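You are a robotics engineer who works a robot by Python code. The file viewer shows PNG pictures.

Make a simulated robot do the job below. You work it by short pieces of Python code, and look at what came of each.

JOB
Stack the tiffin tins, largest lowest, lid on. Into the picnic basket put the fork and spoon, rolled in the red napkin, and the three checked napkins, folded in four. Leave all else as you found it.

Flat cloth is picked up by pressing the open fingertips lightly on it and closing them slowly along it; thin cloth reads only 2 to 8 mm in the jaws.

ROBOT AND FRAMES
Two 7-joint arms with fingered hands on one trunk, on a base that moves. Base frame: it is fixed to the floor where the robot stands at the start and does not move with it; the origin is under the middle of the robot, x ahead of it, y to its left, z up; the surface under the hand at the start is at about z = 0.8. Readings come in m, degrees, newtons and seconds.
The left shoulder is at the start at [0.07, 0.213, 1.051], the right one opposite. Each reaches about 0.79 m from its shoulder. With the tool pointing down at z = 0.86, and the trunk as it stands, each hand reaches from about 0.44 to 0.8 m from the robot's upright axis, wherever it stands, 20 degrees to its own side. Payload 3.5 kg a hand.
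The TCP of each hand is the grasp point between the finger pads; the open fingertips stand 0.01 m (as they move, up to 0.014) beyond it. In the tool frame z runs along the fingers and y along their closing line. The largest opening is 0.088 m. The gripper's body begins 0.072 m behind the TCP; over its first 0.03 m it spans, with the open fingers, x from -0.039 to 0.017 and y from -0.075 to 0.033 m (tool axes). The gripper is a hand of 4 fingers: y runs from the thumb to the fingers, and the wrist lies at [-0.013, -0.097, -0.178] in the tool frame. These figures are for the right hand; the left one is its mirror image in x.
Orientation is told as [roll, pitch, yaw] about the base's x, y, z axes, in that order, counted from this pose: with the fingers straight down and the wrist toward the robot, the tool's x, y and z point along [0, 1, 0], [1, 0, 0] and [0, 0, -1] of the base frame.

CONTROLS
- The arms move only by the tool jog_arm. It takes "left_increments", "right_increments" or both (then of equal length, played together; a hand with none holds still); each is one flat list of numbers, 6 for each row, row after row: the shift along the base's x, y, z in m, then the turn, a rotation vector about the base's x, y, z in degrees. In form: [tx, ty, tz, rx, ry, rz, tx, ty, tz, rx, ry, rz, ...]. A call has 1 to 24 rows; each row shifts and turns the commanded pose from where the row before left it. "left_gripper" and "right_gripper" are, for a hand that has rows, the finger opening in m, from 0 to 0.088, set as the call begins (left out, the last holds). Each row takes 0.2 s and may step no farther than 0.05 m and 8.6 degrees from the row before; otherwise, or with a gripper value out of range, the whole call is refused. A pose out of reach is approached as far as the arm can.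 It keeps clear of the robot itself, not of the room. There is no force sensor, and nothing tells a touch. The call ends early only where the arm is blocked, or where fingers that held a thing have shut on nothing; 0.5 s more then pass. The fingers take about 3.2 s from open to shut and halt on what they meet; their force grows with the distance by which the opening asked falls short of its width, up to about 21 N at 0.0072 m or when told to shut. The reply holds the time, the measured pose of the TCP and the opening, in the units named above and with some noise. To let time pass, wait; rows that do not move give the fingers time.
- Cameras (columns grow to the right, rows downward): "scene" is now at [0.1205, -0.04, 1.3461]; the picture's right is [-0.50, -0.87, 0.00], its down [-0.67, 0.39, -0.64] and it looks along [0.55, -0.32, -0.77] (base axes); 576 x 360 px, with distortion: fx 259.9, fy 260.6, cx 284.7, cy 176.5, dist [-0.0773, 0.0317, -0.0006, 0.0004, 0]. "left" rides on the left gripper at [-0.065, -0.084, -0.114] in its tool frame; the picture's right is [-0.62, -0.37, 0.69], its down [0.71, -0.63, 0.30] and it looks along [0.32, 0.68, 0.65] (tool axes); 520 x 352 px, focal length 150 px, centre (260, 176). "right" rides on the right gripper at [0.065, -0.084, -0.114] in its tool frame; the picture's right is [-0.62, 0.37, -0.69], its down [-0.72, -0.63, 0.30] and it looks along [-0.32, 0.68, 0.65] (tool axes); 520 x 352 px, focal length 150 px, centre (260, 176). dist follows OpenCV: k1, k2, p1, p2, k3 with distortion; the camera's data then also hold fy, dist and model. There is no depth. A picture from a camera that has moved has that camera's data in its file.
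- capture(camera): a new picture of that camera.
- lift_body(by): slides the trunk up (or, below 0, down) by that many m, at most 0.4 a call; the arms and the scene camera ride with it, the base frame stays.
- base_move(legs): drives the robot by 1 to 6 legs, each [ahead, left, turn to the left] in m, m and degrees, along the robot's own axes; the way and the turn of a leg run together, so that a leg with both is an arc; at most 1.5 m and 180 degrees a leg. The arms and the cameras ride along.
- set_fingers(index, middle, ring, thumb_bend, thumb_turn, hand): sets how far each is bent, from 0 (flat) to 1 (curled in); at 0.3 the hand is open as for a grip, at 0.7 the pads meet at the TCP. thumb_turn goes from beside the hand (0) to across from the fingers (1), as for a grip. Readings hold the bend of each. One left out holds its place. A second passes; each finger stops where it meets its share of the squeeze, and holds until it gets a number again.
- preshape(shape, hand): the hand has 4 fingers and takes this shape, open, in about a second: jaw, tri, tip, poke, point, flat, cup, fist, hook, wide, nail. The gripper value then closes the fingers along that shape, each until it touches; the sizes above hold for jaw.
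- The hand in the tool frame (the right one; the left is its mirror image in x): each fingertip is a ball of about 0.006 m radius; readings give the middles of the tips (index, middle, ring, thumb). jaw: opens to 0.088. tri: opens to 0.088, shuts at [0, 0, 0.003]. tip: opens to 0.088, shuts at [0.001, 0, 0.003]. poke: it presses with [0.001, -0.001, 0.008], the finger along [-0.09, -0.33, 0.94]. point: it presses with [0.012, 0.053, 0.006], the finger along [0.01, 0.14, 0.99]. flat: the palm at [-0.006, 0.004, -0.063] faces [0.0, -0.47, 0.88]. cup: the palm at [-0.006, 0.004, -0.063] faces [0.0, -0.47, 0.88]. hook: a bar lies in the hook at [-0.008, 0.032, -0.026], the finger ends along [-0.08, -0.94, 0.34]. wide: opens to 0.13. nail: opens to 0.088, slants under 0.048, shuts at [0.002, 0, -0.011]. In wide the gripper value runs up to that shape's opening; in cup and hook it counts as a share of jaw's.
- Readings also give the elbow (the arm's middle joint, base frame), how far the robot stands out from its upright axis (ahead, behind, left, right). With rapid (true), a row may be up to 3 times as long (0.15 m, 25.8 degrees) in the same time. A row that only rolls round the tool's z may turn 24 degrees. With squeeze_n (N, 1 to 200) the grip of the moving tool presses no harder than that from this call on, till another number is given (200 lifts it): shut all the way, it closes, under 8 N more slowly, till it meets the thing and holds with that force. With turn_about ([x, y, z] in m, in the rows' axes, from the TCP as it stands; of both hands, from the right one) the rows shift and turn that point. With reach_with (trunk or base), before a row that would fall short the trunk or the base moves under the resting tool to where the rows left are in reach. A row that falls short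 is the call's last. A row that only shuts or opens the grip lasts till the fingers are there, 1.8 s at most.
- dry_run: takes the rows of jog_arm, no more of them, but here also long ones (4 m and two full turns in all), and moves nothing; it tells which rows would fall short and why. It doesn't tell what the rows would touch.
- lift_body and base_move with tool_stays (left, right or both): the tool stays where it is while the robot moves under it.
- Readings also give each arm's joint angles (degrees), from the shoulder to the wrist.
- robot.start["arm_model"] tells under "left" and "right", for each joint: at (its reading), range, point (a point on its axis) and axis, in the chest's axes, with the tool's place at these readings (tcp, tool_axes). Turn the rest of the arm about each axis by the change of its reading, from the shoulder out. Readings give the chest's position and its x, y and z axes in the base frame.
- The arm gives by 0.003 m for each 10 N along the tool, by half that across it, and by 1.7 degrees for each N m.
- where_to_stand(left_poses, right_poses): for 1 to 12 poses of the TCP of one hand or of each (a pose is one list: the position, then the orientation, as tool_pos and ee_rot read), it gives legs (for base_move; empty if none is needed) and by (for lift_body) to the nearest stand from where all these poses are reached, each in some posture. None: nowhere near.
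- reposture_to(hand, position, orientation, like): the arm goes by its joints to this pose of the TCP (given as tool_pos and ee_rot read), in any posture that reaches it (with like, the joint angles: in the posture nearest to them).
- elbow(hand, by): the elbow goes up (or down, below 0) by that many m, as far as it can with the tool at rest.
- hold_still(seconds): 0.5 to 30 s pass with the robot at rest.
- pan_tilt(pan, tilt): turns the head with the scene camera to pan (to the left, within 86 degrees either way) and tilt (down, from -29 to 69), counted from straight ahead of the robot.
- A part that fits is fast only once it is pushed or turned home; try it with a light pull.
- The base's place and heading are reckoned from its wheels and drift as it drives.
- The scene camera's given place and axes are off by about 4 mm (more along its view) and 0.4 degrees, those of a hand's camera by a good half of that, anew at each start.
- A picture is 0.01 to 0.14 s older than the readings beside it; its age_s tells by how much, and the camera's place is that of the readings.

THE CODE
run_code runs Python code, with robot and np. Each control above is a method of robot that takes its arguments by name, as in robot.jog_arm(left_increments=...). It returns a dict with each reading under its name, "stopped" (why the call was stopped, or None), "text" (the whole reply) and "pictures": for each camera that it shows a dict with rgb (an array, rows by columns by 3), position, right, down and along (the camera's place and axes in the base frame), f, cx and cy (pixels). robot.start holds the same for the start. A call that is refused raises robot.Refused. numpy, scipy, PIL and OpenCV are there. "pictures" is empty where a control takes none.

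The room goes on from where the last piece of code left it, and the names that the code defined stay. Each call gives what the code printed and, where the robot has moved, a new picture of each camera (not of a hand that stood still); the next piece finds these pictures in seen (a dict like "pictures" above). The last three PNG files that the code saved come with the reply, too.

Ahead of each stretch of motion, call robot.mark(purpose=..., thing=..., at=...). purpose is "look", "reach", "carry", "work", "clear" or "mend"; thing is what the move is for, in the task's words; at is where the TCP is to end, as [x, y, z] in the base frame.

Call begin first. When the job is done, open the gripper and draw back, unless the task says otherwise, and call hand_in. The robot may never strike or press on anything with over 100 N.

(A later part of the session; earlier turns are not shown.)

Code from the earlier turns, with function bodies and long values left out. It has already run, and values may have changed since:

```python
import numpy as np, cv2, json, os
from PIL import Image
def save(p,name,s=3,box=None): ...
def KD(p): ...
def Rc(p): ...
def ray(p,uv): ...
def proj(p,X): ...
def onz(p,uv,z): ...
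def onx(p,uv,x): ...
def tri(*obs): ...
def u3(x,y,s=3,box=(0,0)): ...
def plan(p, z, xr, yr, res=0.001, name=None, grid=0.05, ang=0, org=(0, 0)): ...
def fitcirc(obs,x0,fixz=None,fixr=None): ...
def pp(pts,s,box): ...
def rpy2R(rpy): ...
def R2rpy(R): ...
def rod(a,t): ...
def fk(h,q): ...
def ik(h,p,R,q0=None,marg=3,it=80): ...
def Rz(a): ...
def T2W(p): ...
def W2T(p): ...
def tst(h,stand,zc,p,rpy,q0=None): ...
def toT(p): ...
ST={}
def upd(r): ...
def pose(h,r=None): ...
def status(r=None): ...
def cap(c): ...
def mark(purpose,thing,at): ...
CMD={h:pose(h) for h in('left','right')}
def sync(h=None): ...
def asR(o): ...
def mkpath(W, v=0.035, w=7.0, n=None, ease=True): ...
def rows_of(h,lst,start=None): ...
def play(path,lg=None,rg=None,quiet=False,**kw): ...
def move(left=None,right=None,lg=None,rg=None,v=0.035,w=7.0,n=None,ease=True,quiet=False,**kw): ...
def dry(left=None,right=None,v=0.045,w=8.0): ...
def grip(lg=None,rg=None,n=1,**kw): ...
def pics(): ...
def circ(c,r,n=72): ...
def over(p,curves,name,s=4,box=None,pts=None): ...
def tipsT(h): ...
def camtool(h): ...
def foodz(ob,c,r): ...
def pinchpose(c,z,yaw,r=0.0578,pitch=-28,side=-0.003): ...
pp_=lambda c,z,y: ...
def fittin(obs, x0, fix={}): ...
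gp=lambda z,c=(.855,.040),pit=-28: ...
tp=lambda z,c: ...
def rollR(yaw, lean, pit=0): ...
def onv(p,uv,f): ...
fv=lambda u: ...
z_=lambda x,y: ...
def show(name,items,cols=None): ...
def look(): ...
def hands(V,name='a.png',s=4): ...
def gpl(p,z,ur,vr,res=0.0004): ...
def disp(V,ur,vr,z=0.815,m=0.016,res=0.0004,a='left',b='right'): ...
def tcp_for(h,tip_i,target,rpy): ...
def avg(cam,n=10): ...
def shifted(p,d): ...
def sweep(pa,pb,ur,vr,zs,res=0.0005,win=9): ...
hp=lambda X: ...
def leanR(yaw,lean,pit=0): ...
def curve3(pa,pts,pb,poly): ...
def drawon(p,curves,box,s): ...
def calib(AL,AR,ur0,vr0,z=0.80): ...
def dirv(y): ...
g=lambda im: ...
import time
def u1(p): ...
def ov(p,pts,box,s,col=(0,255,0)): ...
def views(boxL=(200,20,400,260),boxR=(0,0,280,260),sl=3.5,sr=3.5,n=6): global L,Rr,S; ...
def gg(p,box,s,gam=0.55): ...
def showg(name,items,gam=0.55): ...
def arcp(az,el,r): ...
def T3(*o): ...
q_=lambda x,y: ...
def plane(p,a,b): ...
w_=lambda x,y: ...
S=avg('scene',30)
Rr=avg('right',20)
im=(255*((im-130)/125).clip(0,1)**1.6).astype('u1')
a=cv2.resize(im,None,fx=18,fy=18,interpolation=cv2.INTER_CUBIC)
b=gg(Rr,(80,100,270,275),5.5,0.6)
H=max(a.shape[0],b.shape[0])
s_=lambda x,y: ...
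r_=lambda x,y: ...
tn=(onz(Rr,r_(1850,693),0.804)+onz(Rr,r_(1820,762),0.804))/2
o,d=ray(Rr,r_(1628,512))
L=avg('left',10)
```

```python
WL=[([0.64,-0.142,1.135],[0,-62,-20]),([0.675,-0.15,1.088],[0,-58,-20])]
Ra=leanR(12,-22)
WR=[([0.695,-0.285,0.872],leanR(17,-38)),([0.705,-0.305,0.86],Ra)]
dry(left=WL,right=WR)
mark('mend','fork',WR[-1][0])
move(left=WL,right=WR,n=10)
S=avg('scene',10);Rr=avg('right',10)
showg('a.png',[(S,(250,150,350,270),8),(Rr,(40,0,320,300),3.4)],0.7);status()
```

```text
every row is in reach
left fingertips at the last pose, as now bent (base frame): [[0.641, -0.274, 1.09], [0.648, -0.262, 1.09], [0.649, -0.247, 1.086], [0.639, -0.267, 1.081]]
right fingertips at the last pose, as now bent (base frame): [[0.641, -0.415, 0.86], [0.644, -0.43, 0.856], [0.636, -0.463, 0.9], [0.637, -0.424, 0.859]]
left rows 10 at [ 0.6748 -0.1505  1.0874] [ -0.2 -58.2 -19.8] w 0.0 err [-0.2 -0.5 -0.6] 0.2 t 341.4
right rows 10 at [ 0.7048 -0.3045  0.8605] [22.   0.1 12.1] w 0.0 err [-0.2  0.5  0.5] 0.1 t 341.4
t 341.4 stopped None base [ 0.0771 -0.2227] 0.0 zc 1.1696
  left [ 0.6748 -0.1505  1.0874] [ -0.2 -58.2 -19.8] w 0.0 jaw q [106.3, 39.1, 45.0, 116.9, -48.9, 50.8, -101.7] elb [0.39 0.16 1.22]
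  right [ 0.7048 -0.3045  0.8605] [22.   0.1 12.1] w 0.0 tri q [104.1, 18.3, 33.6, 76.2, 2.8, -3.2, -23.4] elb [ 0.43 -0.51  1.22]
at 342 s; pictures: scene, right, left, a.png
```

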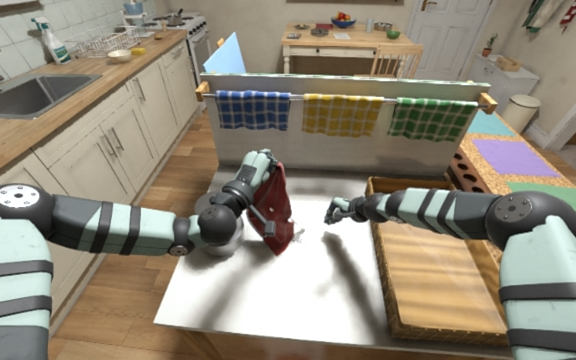

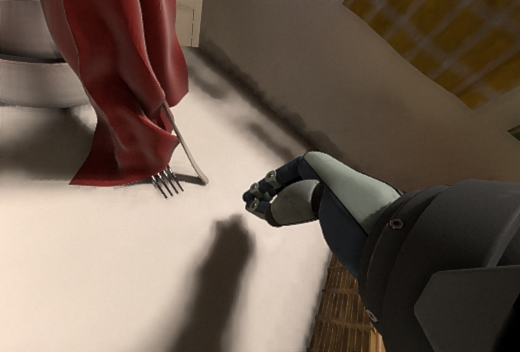

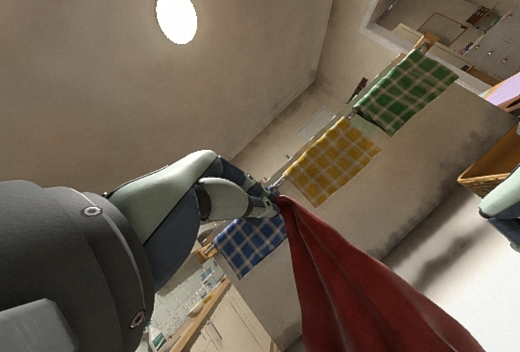

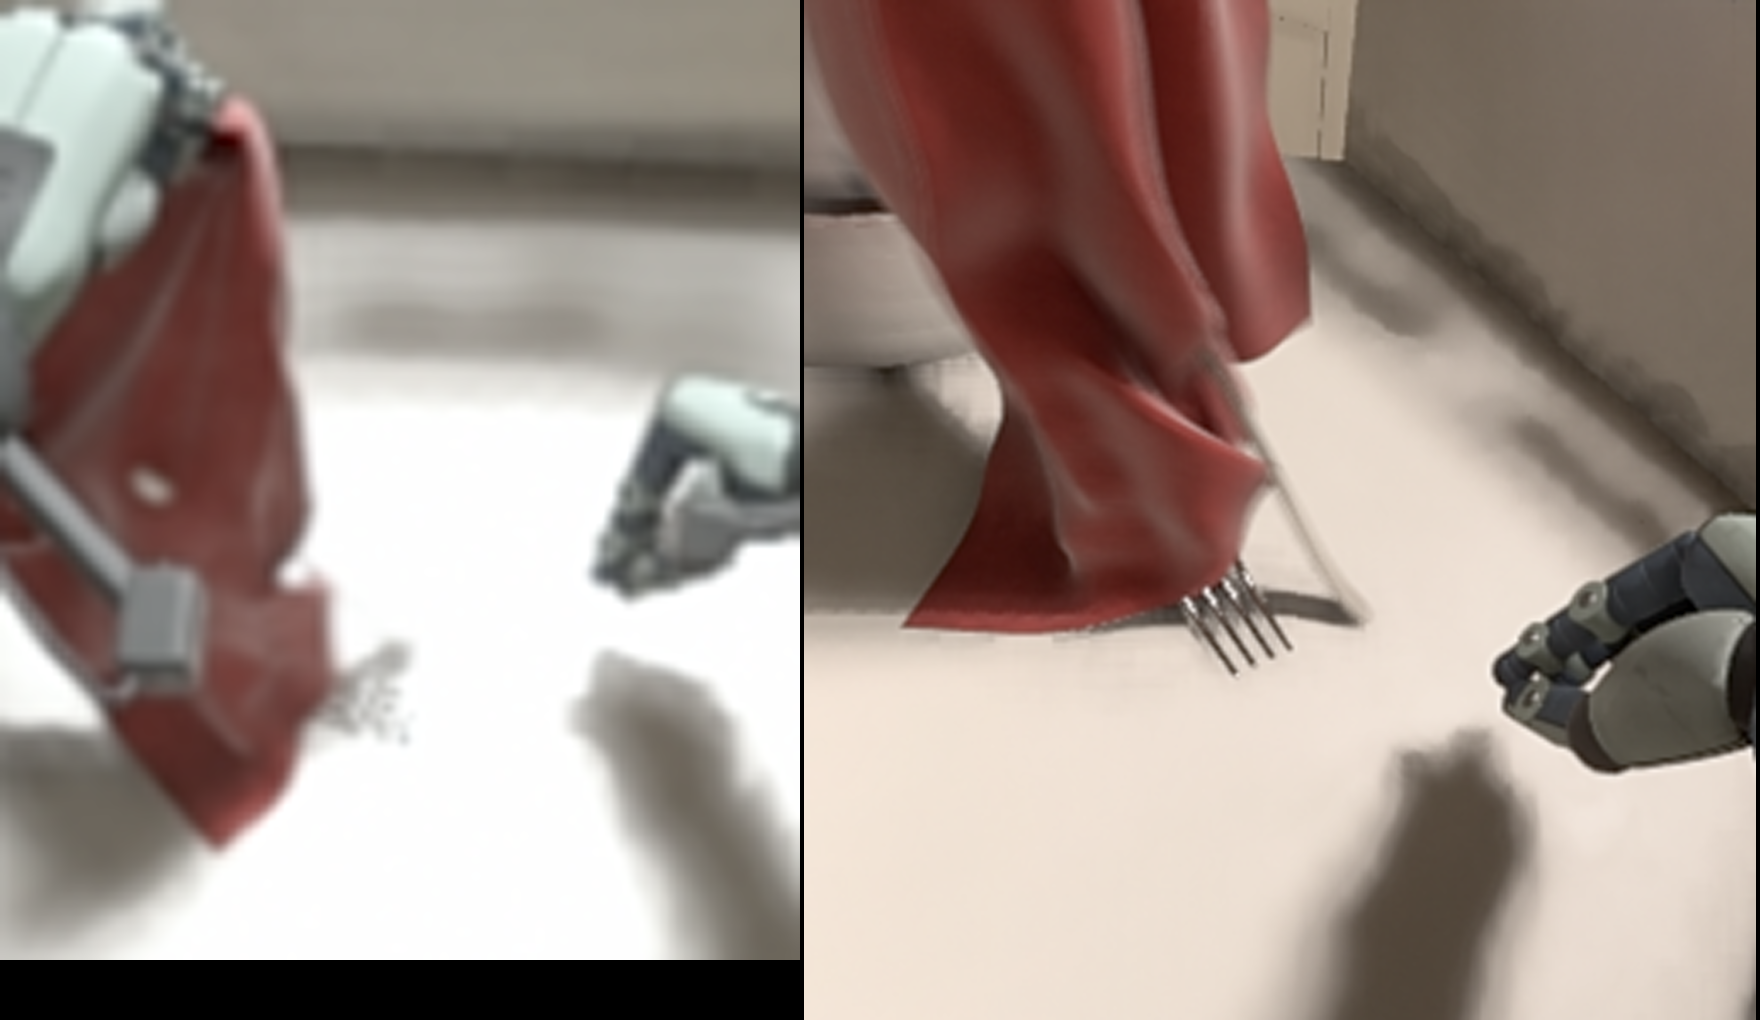

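```python
time.sleep(1.0)
S=avg('scene',16);Rr=avg('right',16)
showg('a.png',[(S,(225,170,325,270),9),(Rr,(120,130,220,220),10)],0.7)
im=plan(u1(Rr),0.806,(0.62,0.76),(-0.28,-0.14),0.0002,None,grid=0.01);im2=plan(u1(S),0.806,(0.62,0.76),(-0.28,-0.14),0.0002,None,grid=0.01)
Image.fromarray(np.hstack([g(im),(255*(im2/255.)**2).astype('u1')])).save('b.png')
```

```text
at 342 s; pictures: a.png, b.png
```

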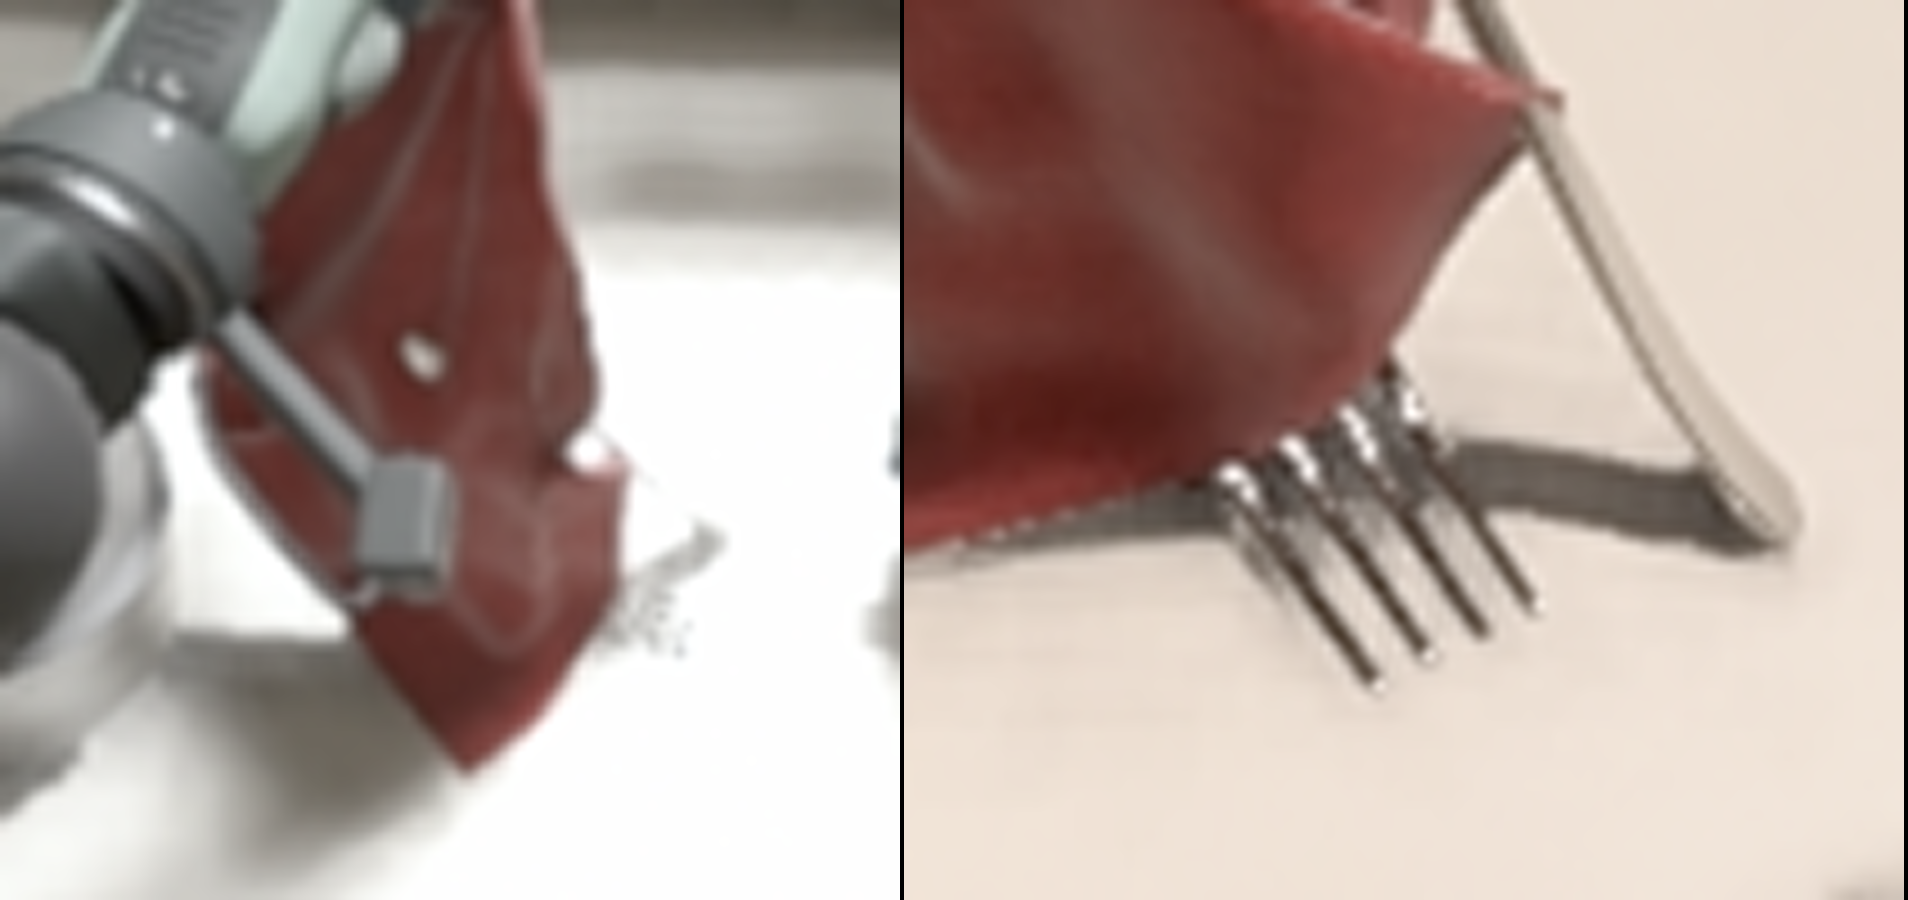

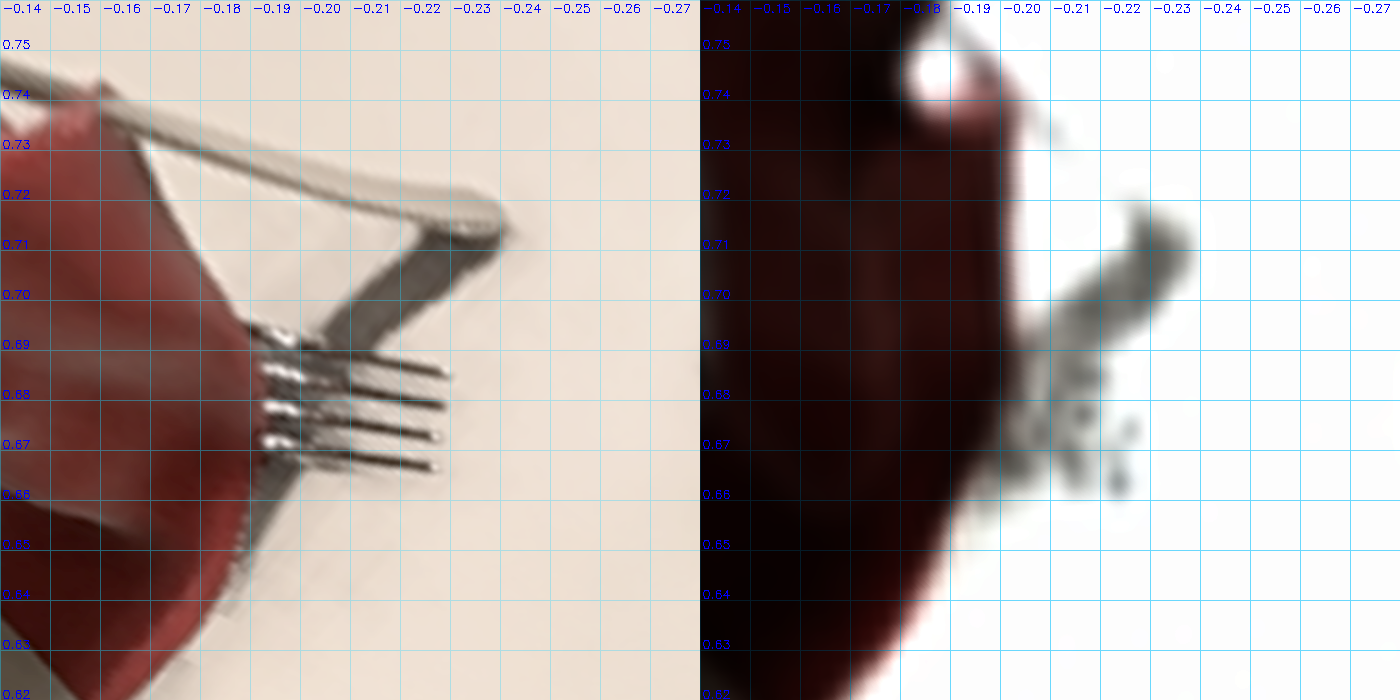

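```python
Ra=leanR(-5,-10,-22)
tp=np.array(ST['right_fingertips'])@Ra.T;print(tp)
mid_=(tp[0]+tp[1])/2
P=lambda x:np.array(x)-mid_
WR=[(P([0.679,-0.245,0.83]),Ra),(P([0.678,-0.214,0.819]),Ra),(P([0.678,-0.2115,0.8085]),Ra)]
dry(right=WR)
mark('mend','fork',WR[-1][0])
move(right=WR[:2],n=6)
move(right=WR[2:],n=2)
print(tipsT('right'))
S=avg('scene',6);Rr=avg('right',8)
showg('a.png',[(S,(250,170,350,270),8),(Rr,(150,100,330,280),5)],0.7)
```

```text
[[ 0.0035  0.0077 -0.0007]
 [ 0.0041 -0.0077 -0.0024]
 [-0.0269 -0.0269  0.0399]
 [-0.0024  0.001  -0.0024]]
every row is in reach
right fingertips at the last pose, as now bent (base frame): [[0.631, -0.32, 0.81], [0.629, -0.334, 0.808], [0.596, -0.348, 0.851], [0.624, -0.326, 0.808]]
right rows 6 at [ 0.673  -0.2128  0.8205] [ 10.7 -21.7  -9. ] w 0.0 err [-1.2  1.2 -0.1] 0.1 t 344.0
right rows 2 at [ 0.6739 -0.2113  0.8131] [ 10.8 -21.9  -9. ] w 0.0 err [-0.3  0.2  3. ] 0.3 t 344.8
[[ 0.6741 -0.2035  0.812 ]
 [ 0.6763 -0.2196  0.8105]
 [ 0.6471 -0.2385  0.8578]
 [ 0.6751 -0.2118  0.814 ]]
at 345 s; pictures: scene, right, a.png
```

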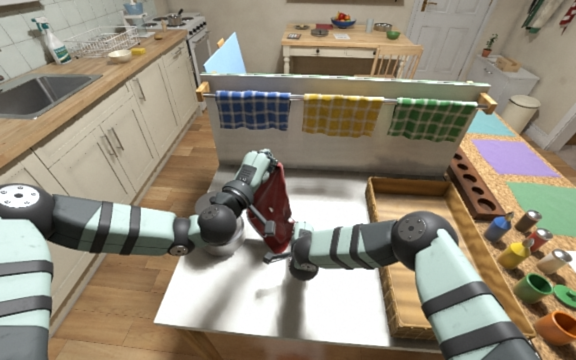

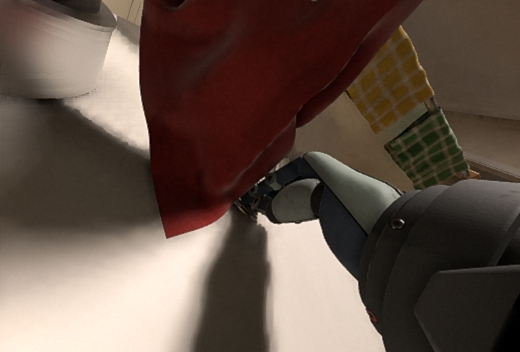

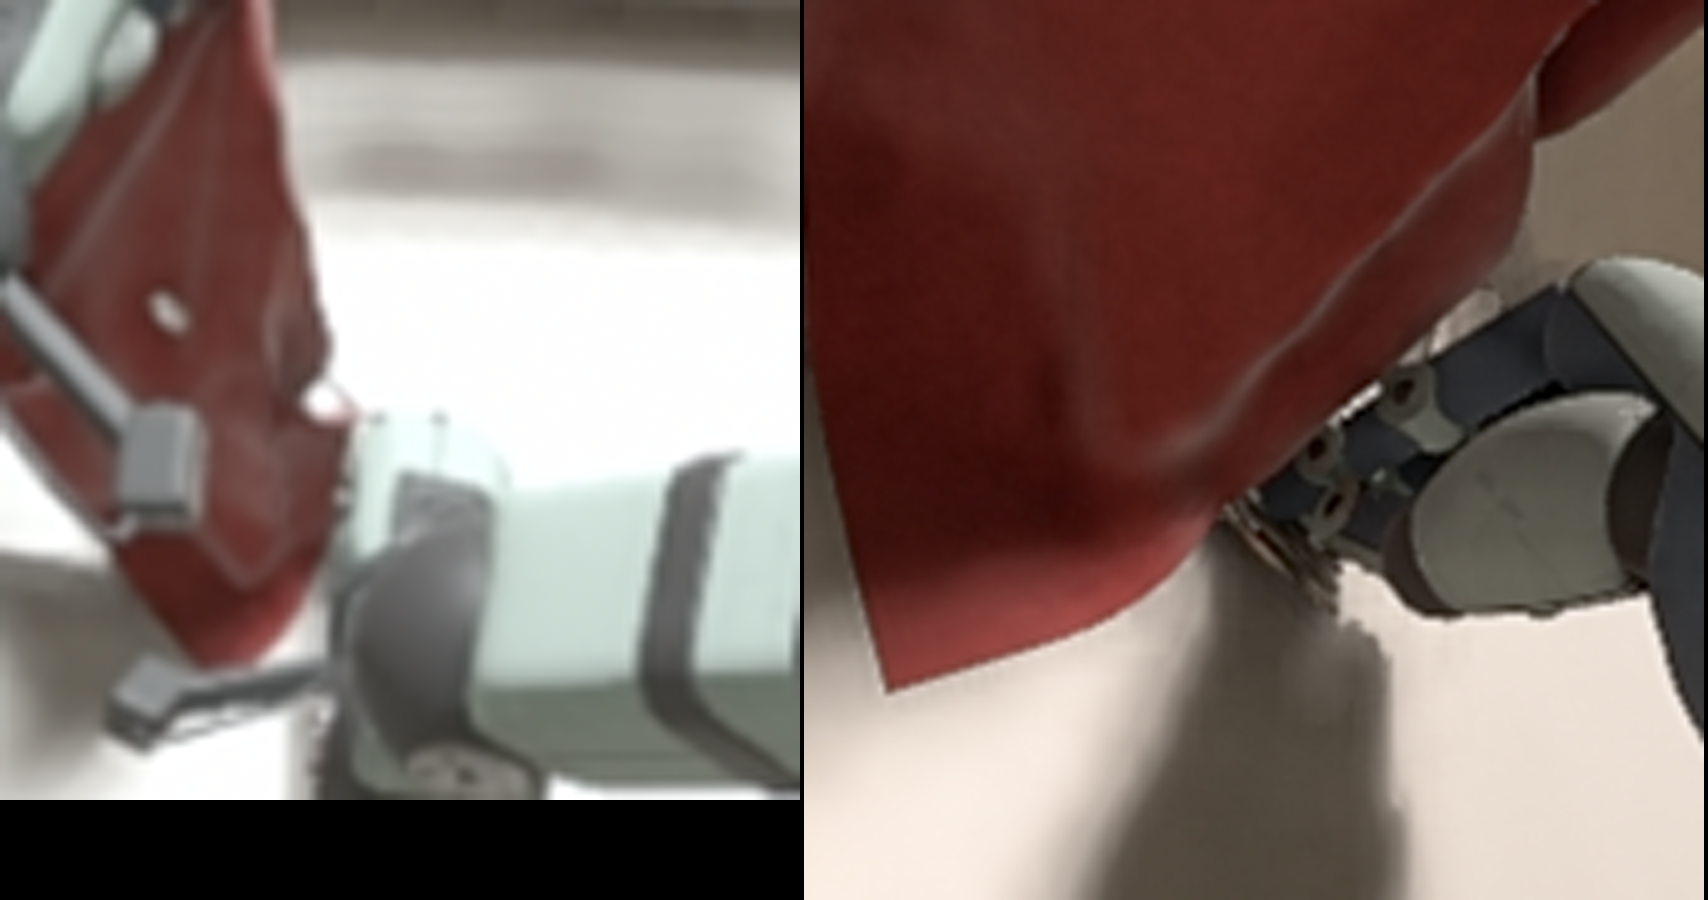

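```python
pr=CMD['right'][0]
WR=[(pr+[-0.003,-0.075,0],None)]
mark('mend','fork',WR[-1][0])
move(right=WR,n=8)
print(tipsT('right'))
S=avg('scene',6);Rr=avg('right',8)
showg('a.png',[(S,(240,170,350,270),8),(Rr,(60,20,330,280),3.6)],0.7)
```

```text
right rows 8 at [ 0.6706 -0.2858  0.8112] [ 10.7 -21.8  -8.9] w 0.0 err [-0.6  0.7  1.1] 0.2 t 346.8
[[ 0.6729 -0.2767  0.8107]
 [ 0.675  -0.2939  0.8088]
 [ 0.644  -0.3121  0.8522]
 [ 0.6708 -0.2866  0.8131]]
at 347 s; pictures: scene, right, a.png
```

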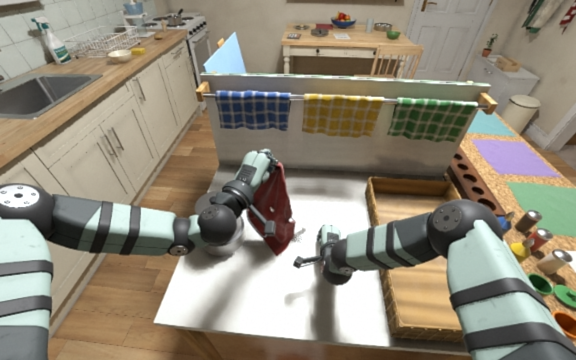

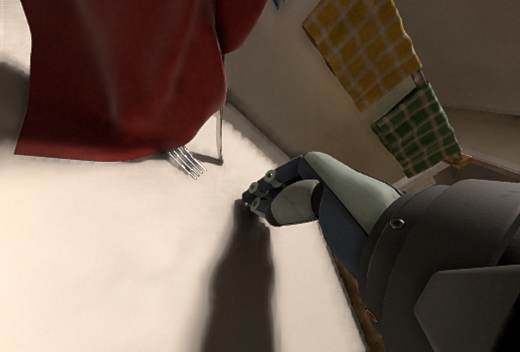

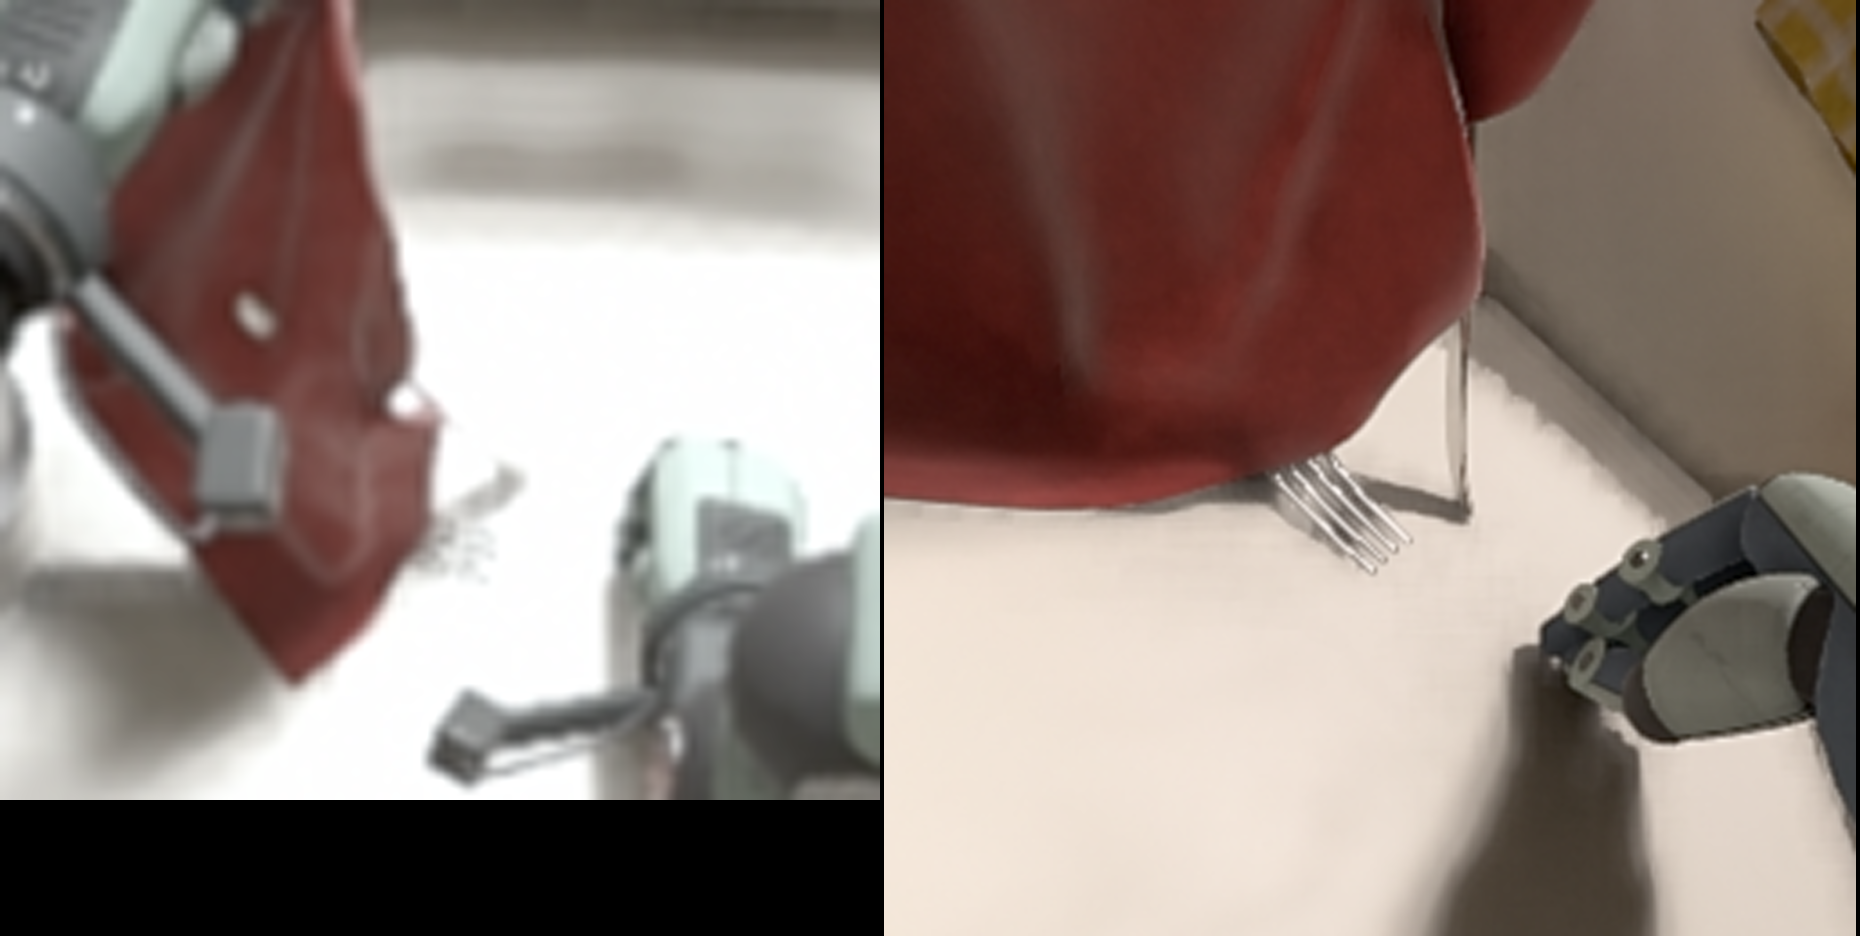

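```python
WL=[([0.635,-0.135,1.115],[0,-60,-20]),([0.597,-0.122,1.137],[0,-62,-20])]
WR=[([0.685,-0.285,0.85],leanR(10,-25,-10)),([0.69,-0.255,0.875],leanR(25,-42))]
dry(left=WL,right=WR)
dry(left=WL+[([0.61,-0.13,1.225],[0,-64,-20])])
mark('mend','fork',WR[-1][0])
Rr0=Rr
move(left=WL,right=WR,n=11,rg=0.045,squeeze_n=15)
S=avg('scene',10);Rr=avg('right',8)
showg('a.png',[(S,(230,150,350,280),7),(Rr,(60,20,330,300),3.6)],0.7);status()
```

```text
every row is in reach
left fingertips at the last pose, as now bent (base frame): [[0.569, -0.233, 1.14], [0.576, -0.221, 1.14], [0.577, -0.206, 1.135], [0.567, -0.226, 1.13]]
right fingertips at the last pose, as now bent (base frame): [[0.632, -0.364, 0.879], [0.639, -0.376, 0.867], [0.642, -0.422, 0.899], [0.634, -0.374, 0.876]]
every row is in reach
left fingertips at the last pose, as now bent (base frame): [[0.581, -0.243, 1.228], [0.588, -0.231, 1.228], [0.588, -0.216, 1.223], [0.579, -0.236, 1.218]]
left rows 11 at [ 0.5973 -0.1223  1.137 ] [  0.1 -61.9 -20. ] w 0.0 err [ 0.3 -0.3 -0. ] 0.1 t 351.1
right rows 11 at [ 0.6895 -0.255   0.8754] [42.2  0.  25.1] w 0.0458 err [-0.5 -0.   0.4] 0.2 t 351.1
t 351.1 stopped None base [ 0.0771 -0.2227] 0.0 zc 1.1694
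  left [ 0.5973 -0.1223  1.137 ] [  0.1 -61.9 -20. ] w 0.0 jaw q [108.6, 49.0, 43.1, 137.4, -67.7, 51.7, -127.5] elb [0.35 0.2  1.22]
  right [ 0.6895 -0.255   0.8754] [42.2  0.  25.1] w 0.0458 tri q [95.3, 15.8, 29.4, 60.0, -24.8, -24.6, -13.2] elb [ 0.44 -0.5   1.17]
at 351 s; pictures: scene, right, left, a.png
```

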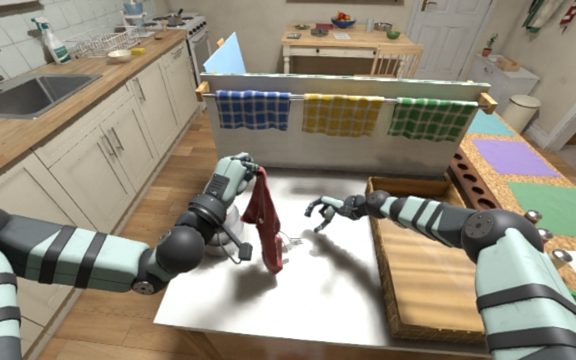

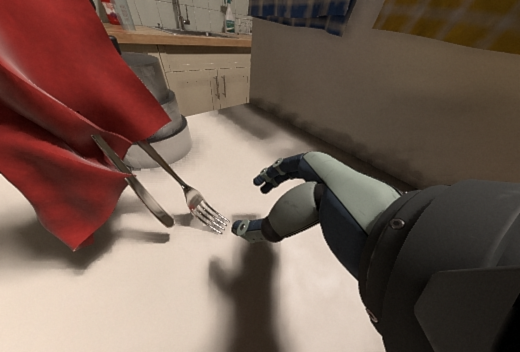

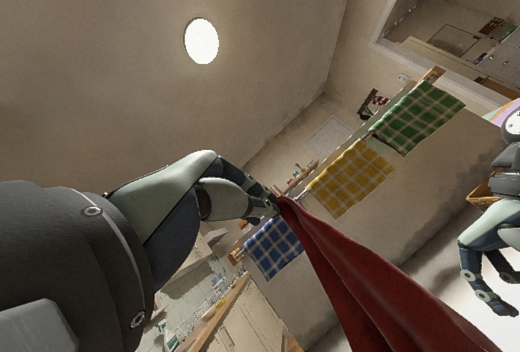

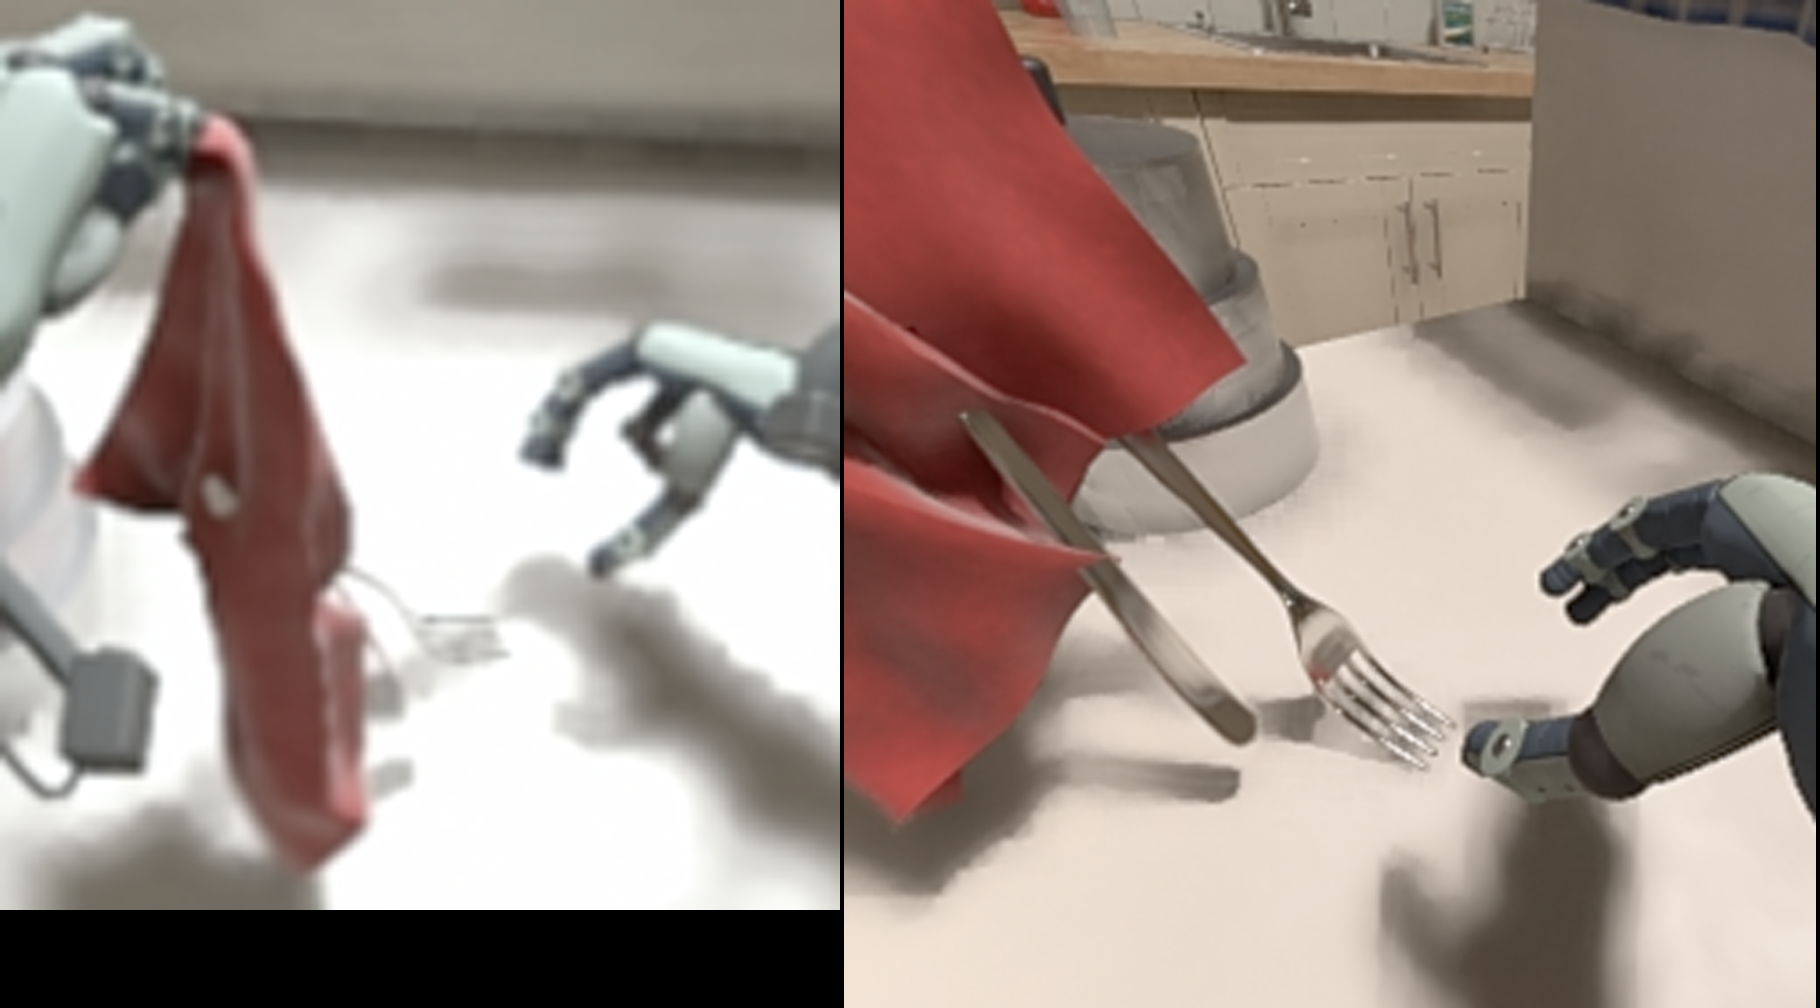

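```python
S=avg('scene',30);Rr=avg('right',16)
im=S['rgb'][222:262,270:312];im=(255*((im-150)/105).clip(0,1)**1.8).astype('u1')
a=cv2.resize(im,None,fx=22,fy=22,interpolation=cv2.INTER_CUBIC)
b=gg(Rr,(120,125,240,245),8,0.6)
H=max(a.shape[0],b.shape[0]);Image.fromarray(np.hstack([np.pad(i,((0,H-i.shape[0]),(0,4),(0,0))) for i in(a,b)])).save('a.png')
```

```text
at 352 s; pictures: a.png
```

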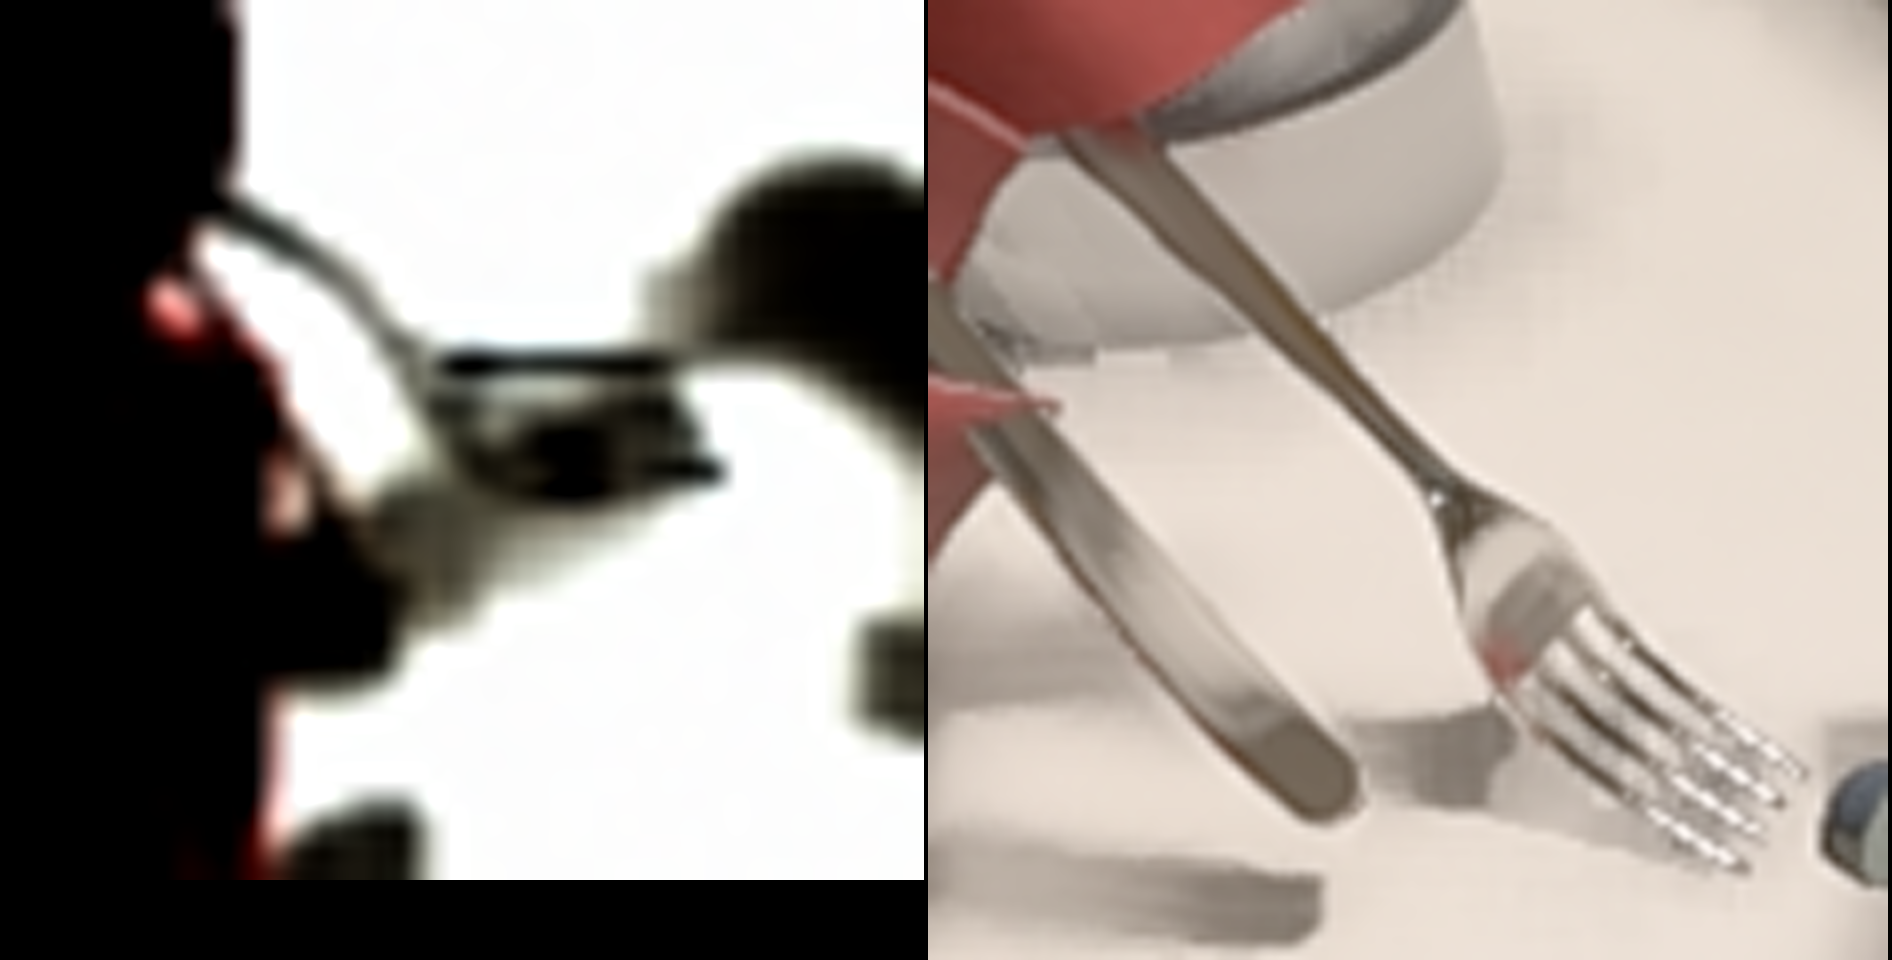

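```python
s_=lambda x,y:(270+x/22-.5,222+y/22-.5); r_=lambda x,y:(120+(x-928)/8-.5,125+y/8-.5)
a=onz(Rr,r_(1748,868),0.804);b=onz(Rr,r_(1808,772),0.804);print(a,b,np.linalg.norm(a-b),np.degrees(np.arctan2(*(b-a)[1::-1])))
print(tri((S,s_(725,470)),(Rr,r_(1748,868))),tri((S,s_(672,362)),(Rr,r_(1808,772))))
n=(b-a)/np.linalg.norm(b-a);m=(a+b)/2
for uv in[(1690,775),(1620,715),(1550,648),(1510,585),(1445,490),(1330,360),(1220,240),(1110,135)]:
    o,d=ray(Rr,r_(*uv));X=o+d*((m-o)@n)/(d@n);print(uv,X,round(np.linalg.norm(X-m),3),((proj(S,X)[0]+.5-[270,222])*22).round())
curve3(Rr,[r_(1510,585),r_(1445,490),r_(1330,360),r_(1220,240)],S,[s_(150,170),s_(230,205),s_(310,250),s_(370,305),s_(420,370),s_(470,420)])
print('spoon tip',tri((S,s_(400,640)),(Rr,r_(1340,810))))
```

```text
[ 0.6633 -0.2295  0.804 ] [ 0.6809 -0.2215  0.804 ] 0.01939816095424013 24.31581701348092
(array([ 0.6625, -0.2305,  0.8045]), [0.0009, 0.0009]) (array([ 0.68  , -0.2224,  0.8041]), [0.0011, 0.0011])
(1690, 775) [ 0.6647 -0.2093  0.8049] 0.018 [567. 438.]
(1620, 715) [ 0.6596 -0.1978  0.8157] 0.033 [483. 419.]
(1550, 648) [ 0.6549 -0.1874  0.8285] 0.048 [405. 389.]
(1510, 585) [ 0.6532 -0.1837  0.8433] 0.06 [377. 333.]
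(1445, 490) [ 0.6505 -0.1777  0.8627] 0.079 [330. 260.]
(1330, 360) [ 0.6451 -0.1658  0.8831] 0.103 [232. 193.]
(1220, 240) [ 0.6404 -0.1554  0.8994] 0.123 [143. 139.]
(1110, 135) [ 0.6355 -0.1446  0.9113] 0.139 [ 48. 106.]
(192.25, 197.625) (array([ 0.6529, -0.1851,  0.8451]), [0.0, 0.0])
(184.125, 185.75) (array([ 0.6507, -0.1768,  0.8618]), [0.0001, 0.0001])
(169.75, 169.5) (array([ 0.6454, -0.1637,  0.8814]), [0.0, 0.0])
(156.0, 154.5) (array([ 0.639 , -0.156 ,  0.8983]), [0.0019, 0.0019])
spoon tip (array([ 0.6191, -0.19  ,  0.8235]), [0.0008, 0.0008])
at 352 s; pictures: none, as the robot has not moved
```

```python
Rf=leanR(24,-50)
hd=np.array([0.6548,-0.187,0.8305])+Rf[:,2]*0.003
WR=[(hd-Rf[:,2]*0.03,Rf),(hd,Rf)]
dry(right=WR)
mark('mend','fork',hd)
move(right=WR,rg=0.038,n=7)
Rr=avg('right',8)
showg('a.png',[(Rr,(160,120,330,280),6)],0.6);print(tipsT('right'))
```

```text
every row is in reach
right fingertips at the last pose, as now bent (base frame): [[0.636, -0.284, 0.833], [0.639, -0.292, 0.822], [0.617, -0.347, 0.843], [0.582, -0.302, 0.827]]
right rows 7 at [ 0.6539 -0.1844  0.8288] [50.2  0.1 24.4] w 0.0381 err [0.  0.5 0.2] 0.5 t 353.4
[[ 0.674  -0.1679  0.8325]
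 [ 0.677  -0.1761  0.821 ]
 [ 0.6684 -0.2316  0.8427]
 [ 0.6301 -0.1927  0.8271]]
at 353 s; pictures: scene, right, a.png
```

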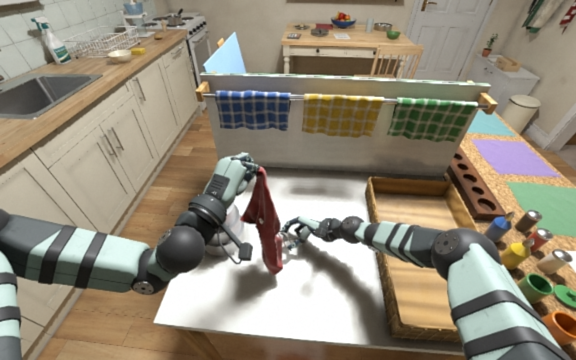

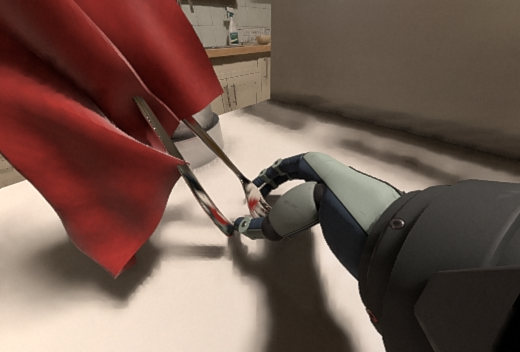

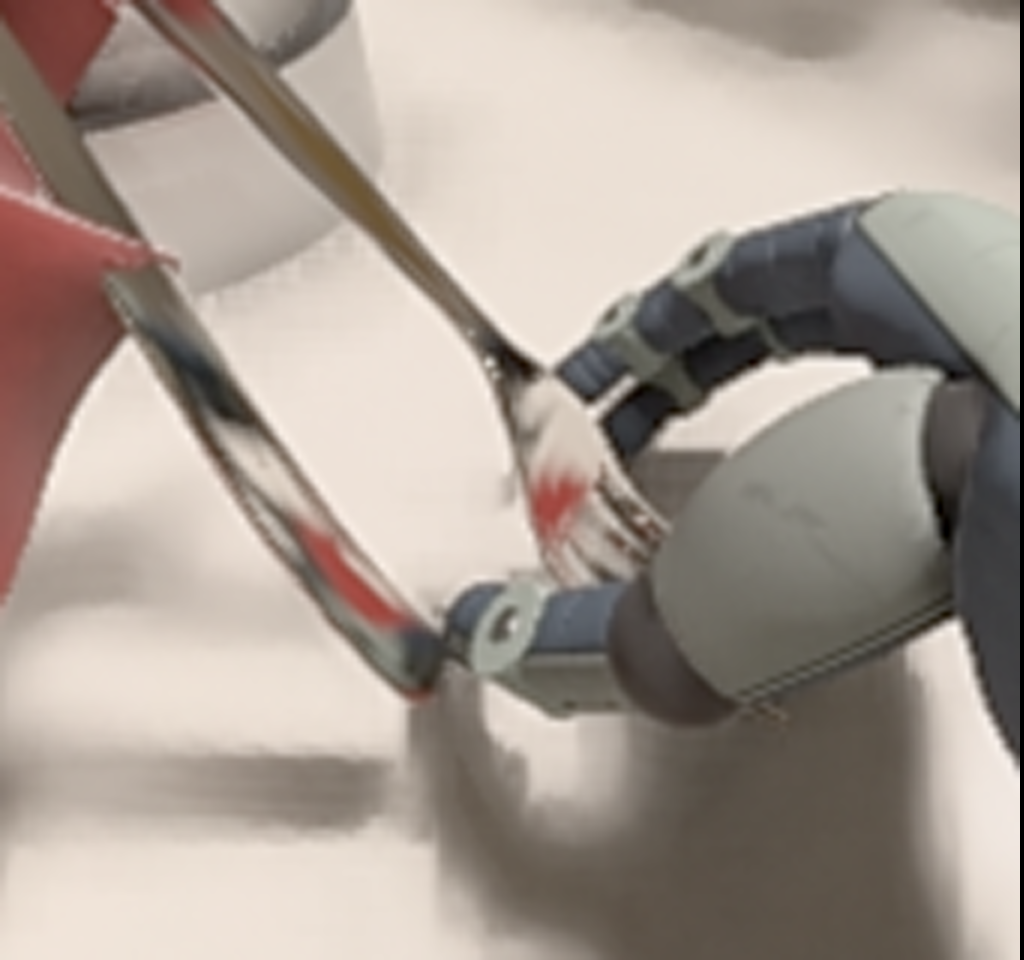

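```python
mark('mend','fork',CMD['right'][0])
grip(rg=0.0,squeeze_n=12)
print(ST['right_fingertips'])
Rr=avg('right',8)
showg('a.png',[(Rr,(160,100,330,280),6)],0.6)
```

```text
right rows 1 at [ 0.6541 -0.1845  0.8292] [50.   0.2 24.4] w 0.0 err [0.2 0.4 0.6] 0.4 t 355.9
[[0.0069, 0.0044, 0.0029], [-0.0083, 0.0011, 0.0017], [-0.0202, -0.0057, -0.0501], [0.0015, -0.0012, 0.0018]]
at 356 s; pictures: scene, right, a.png
```

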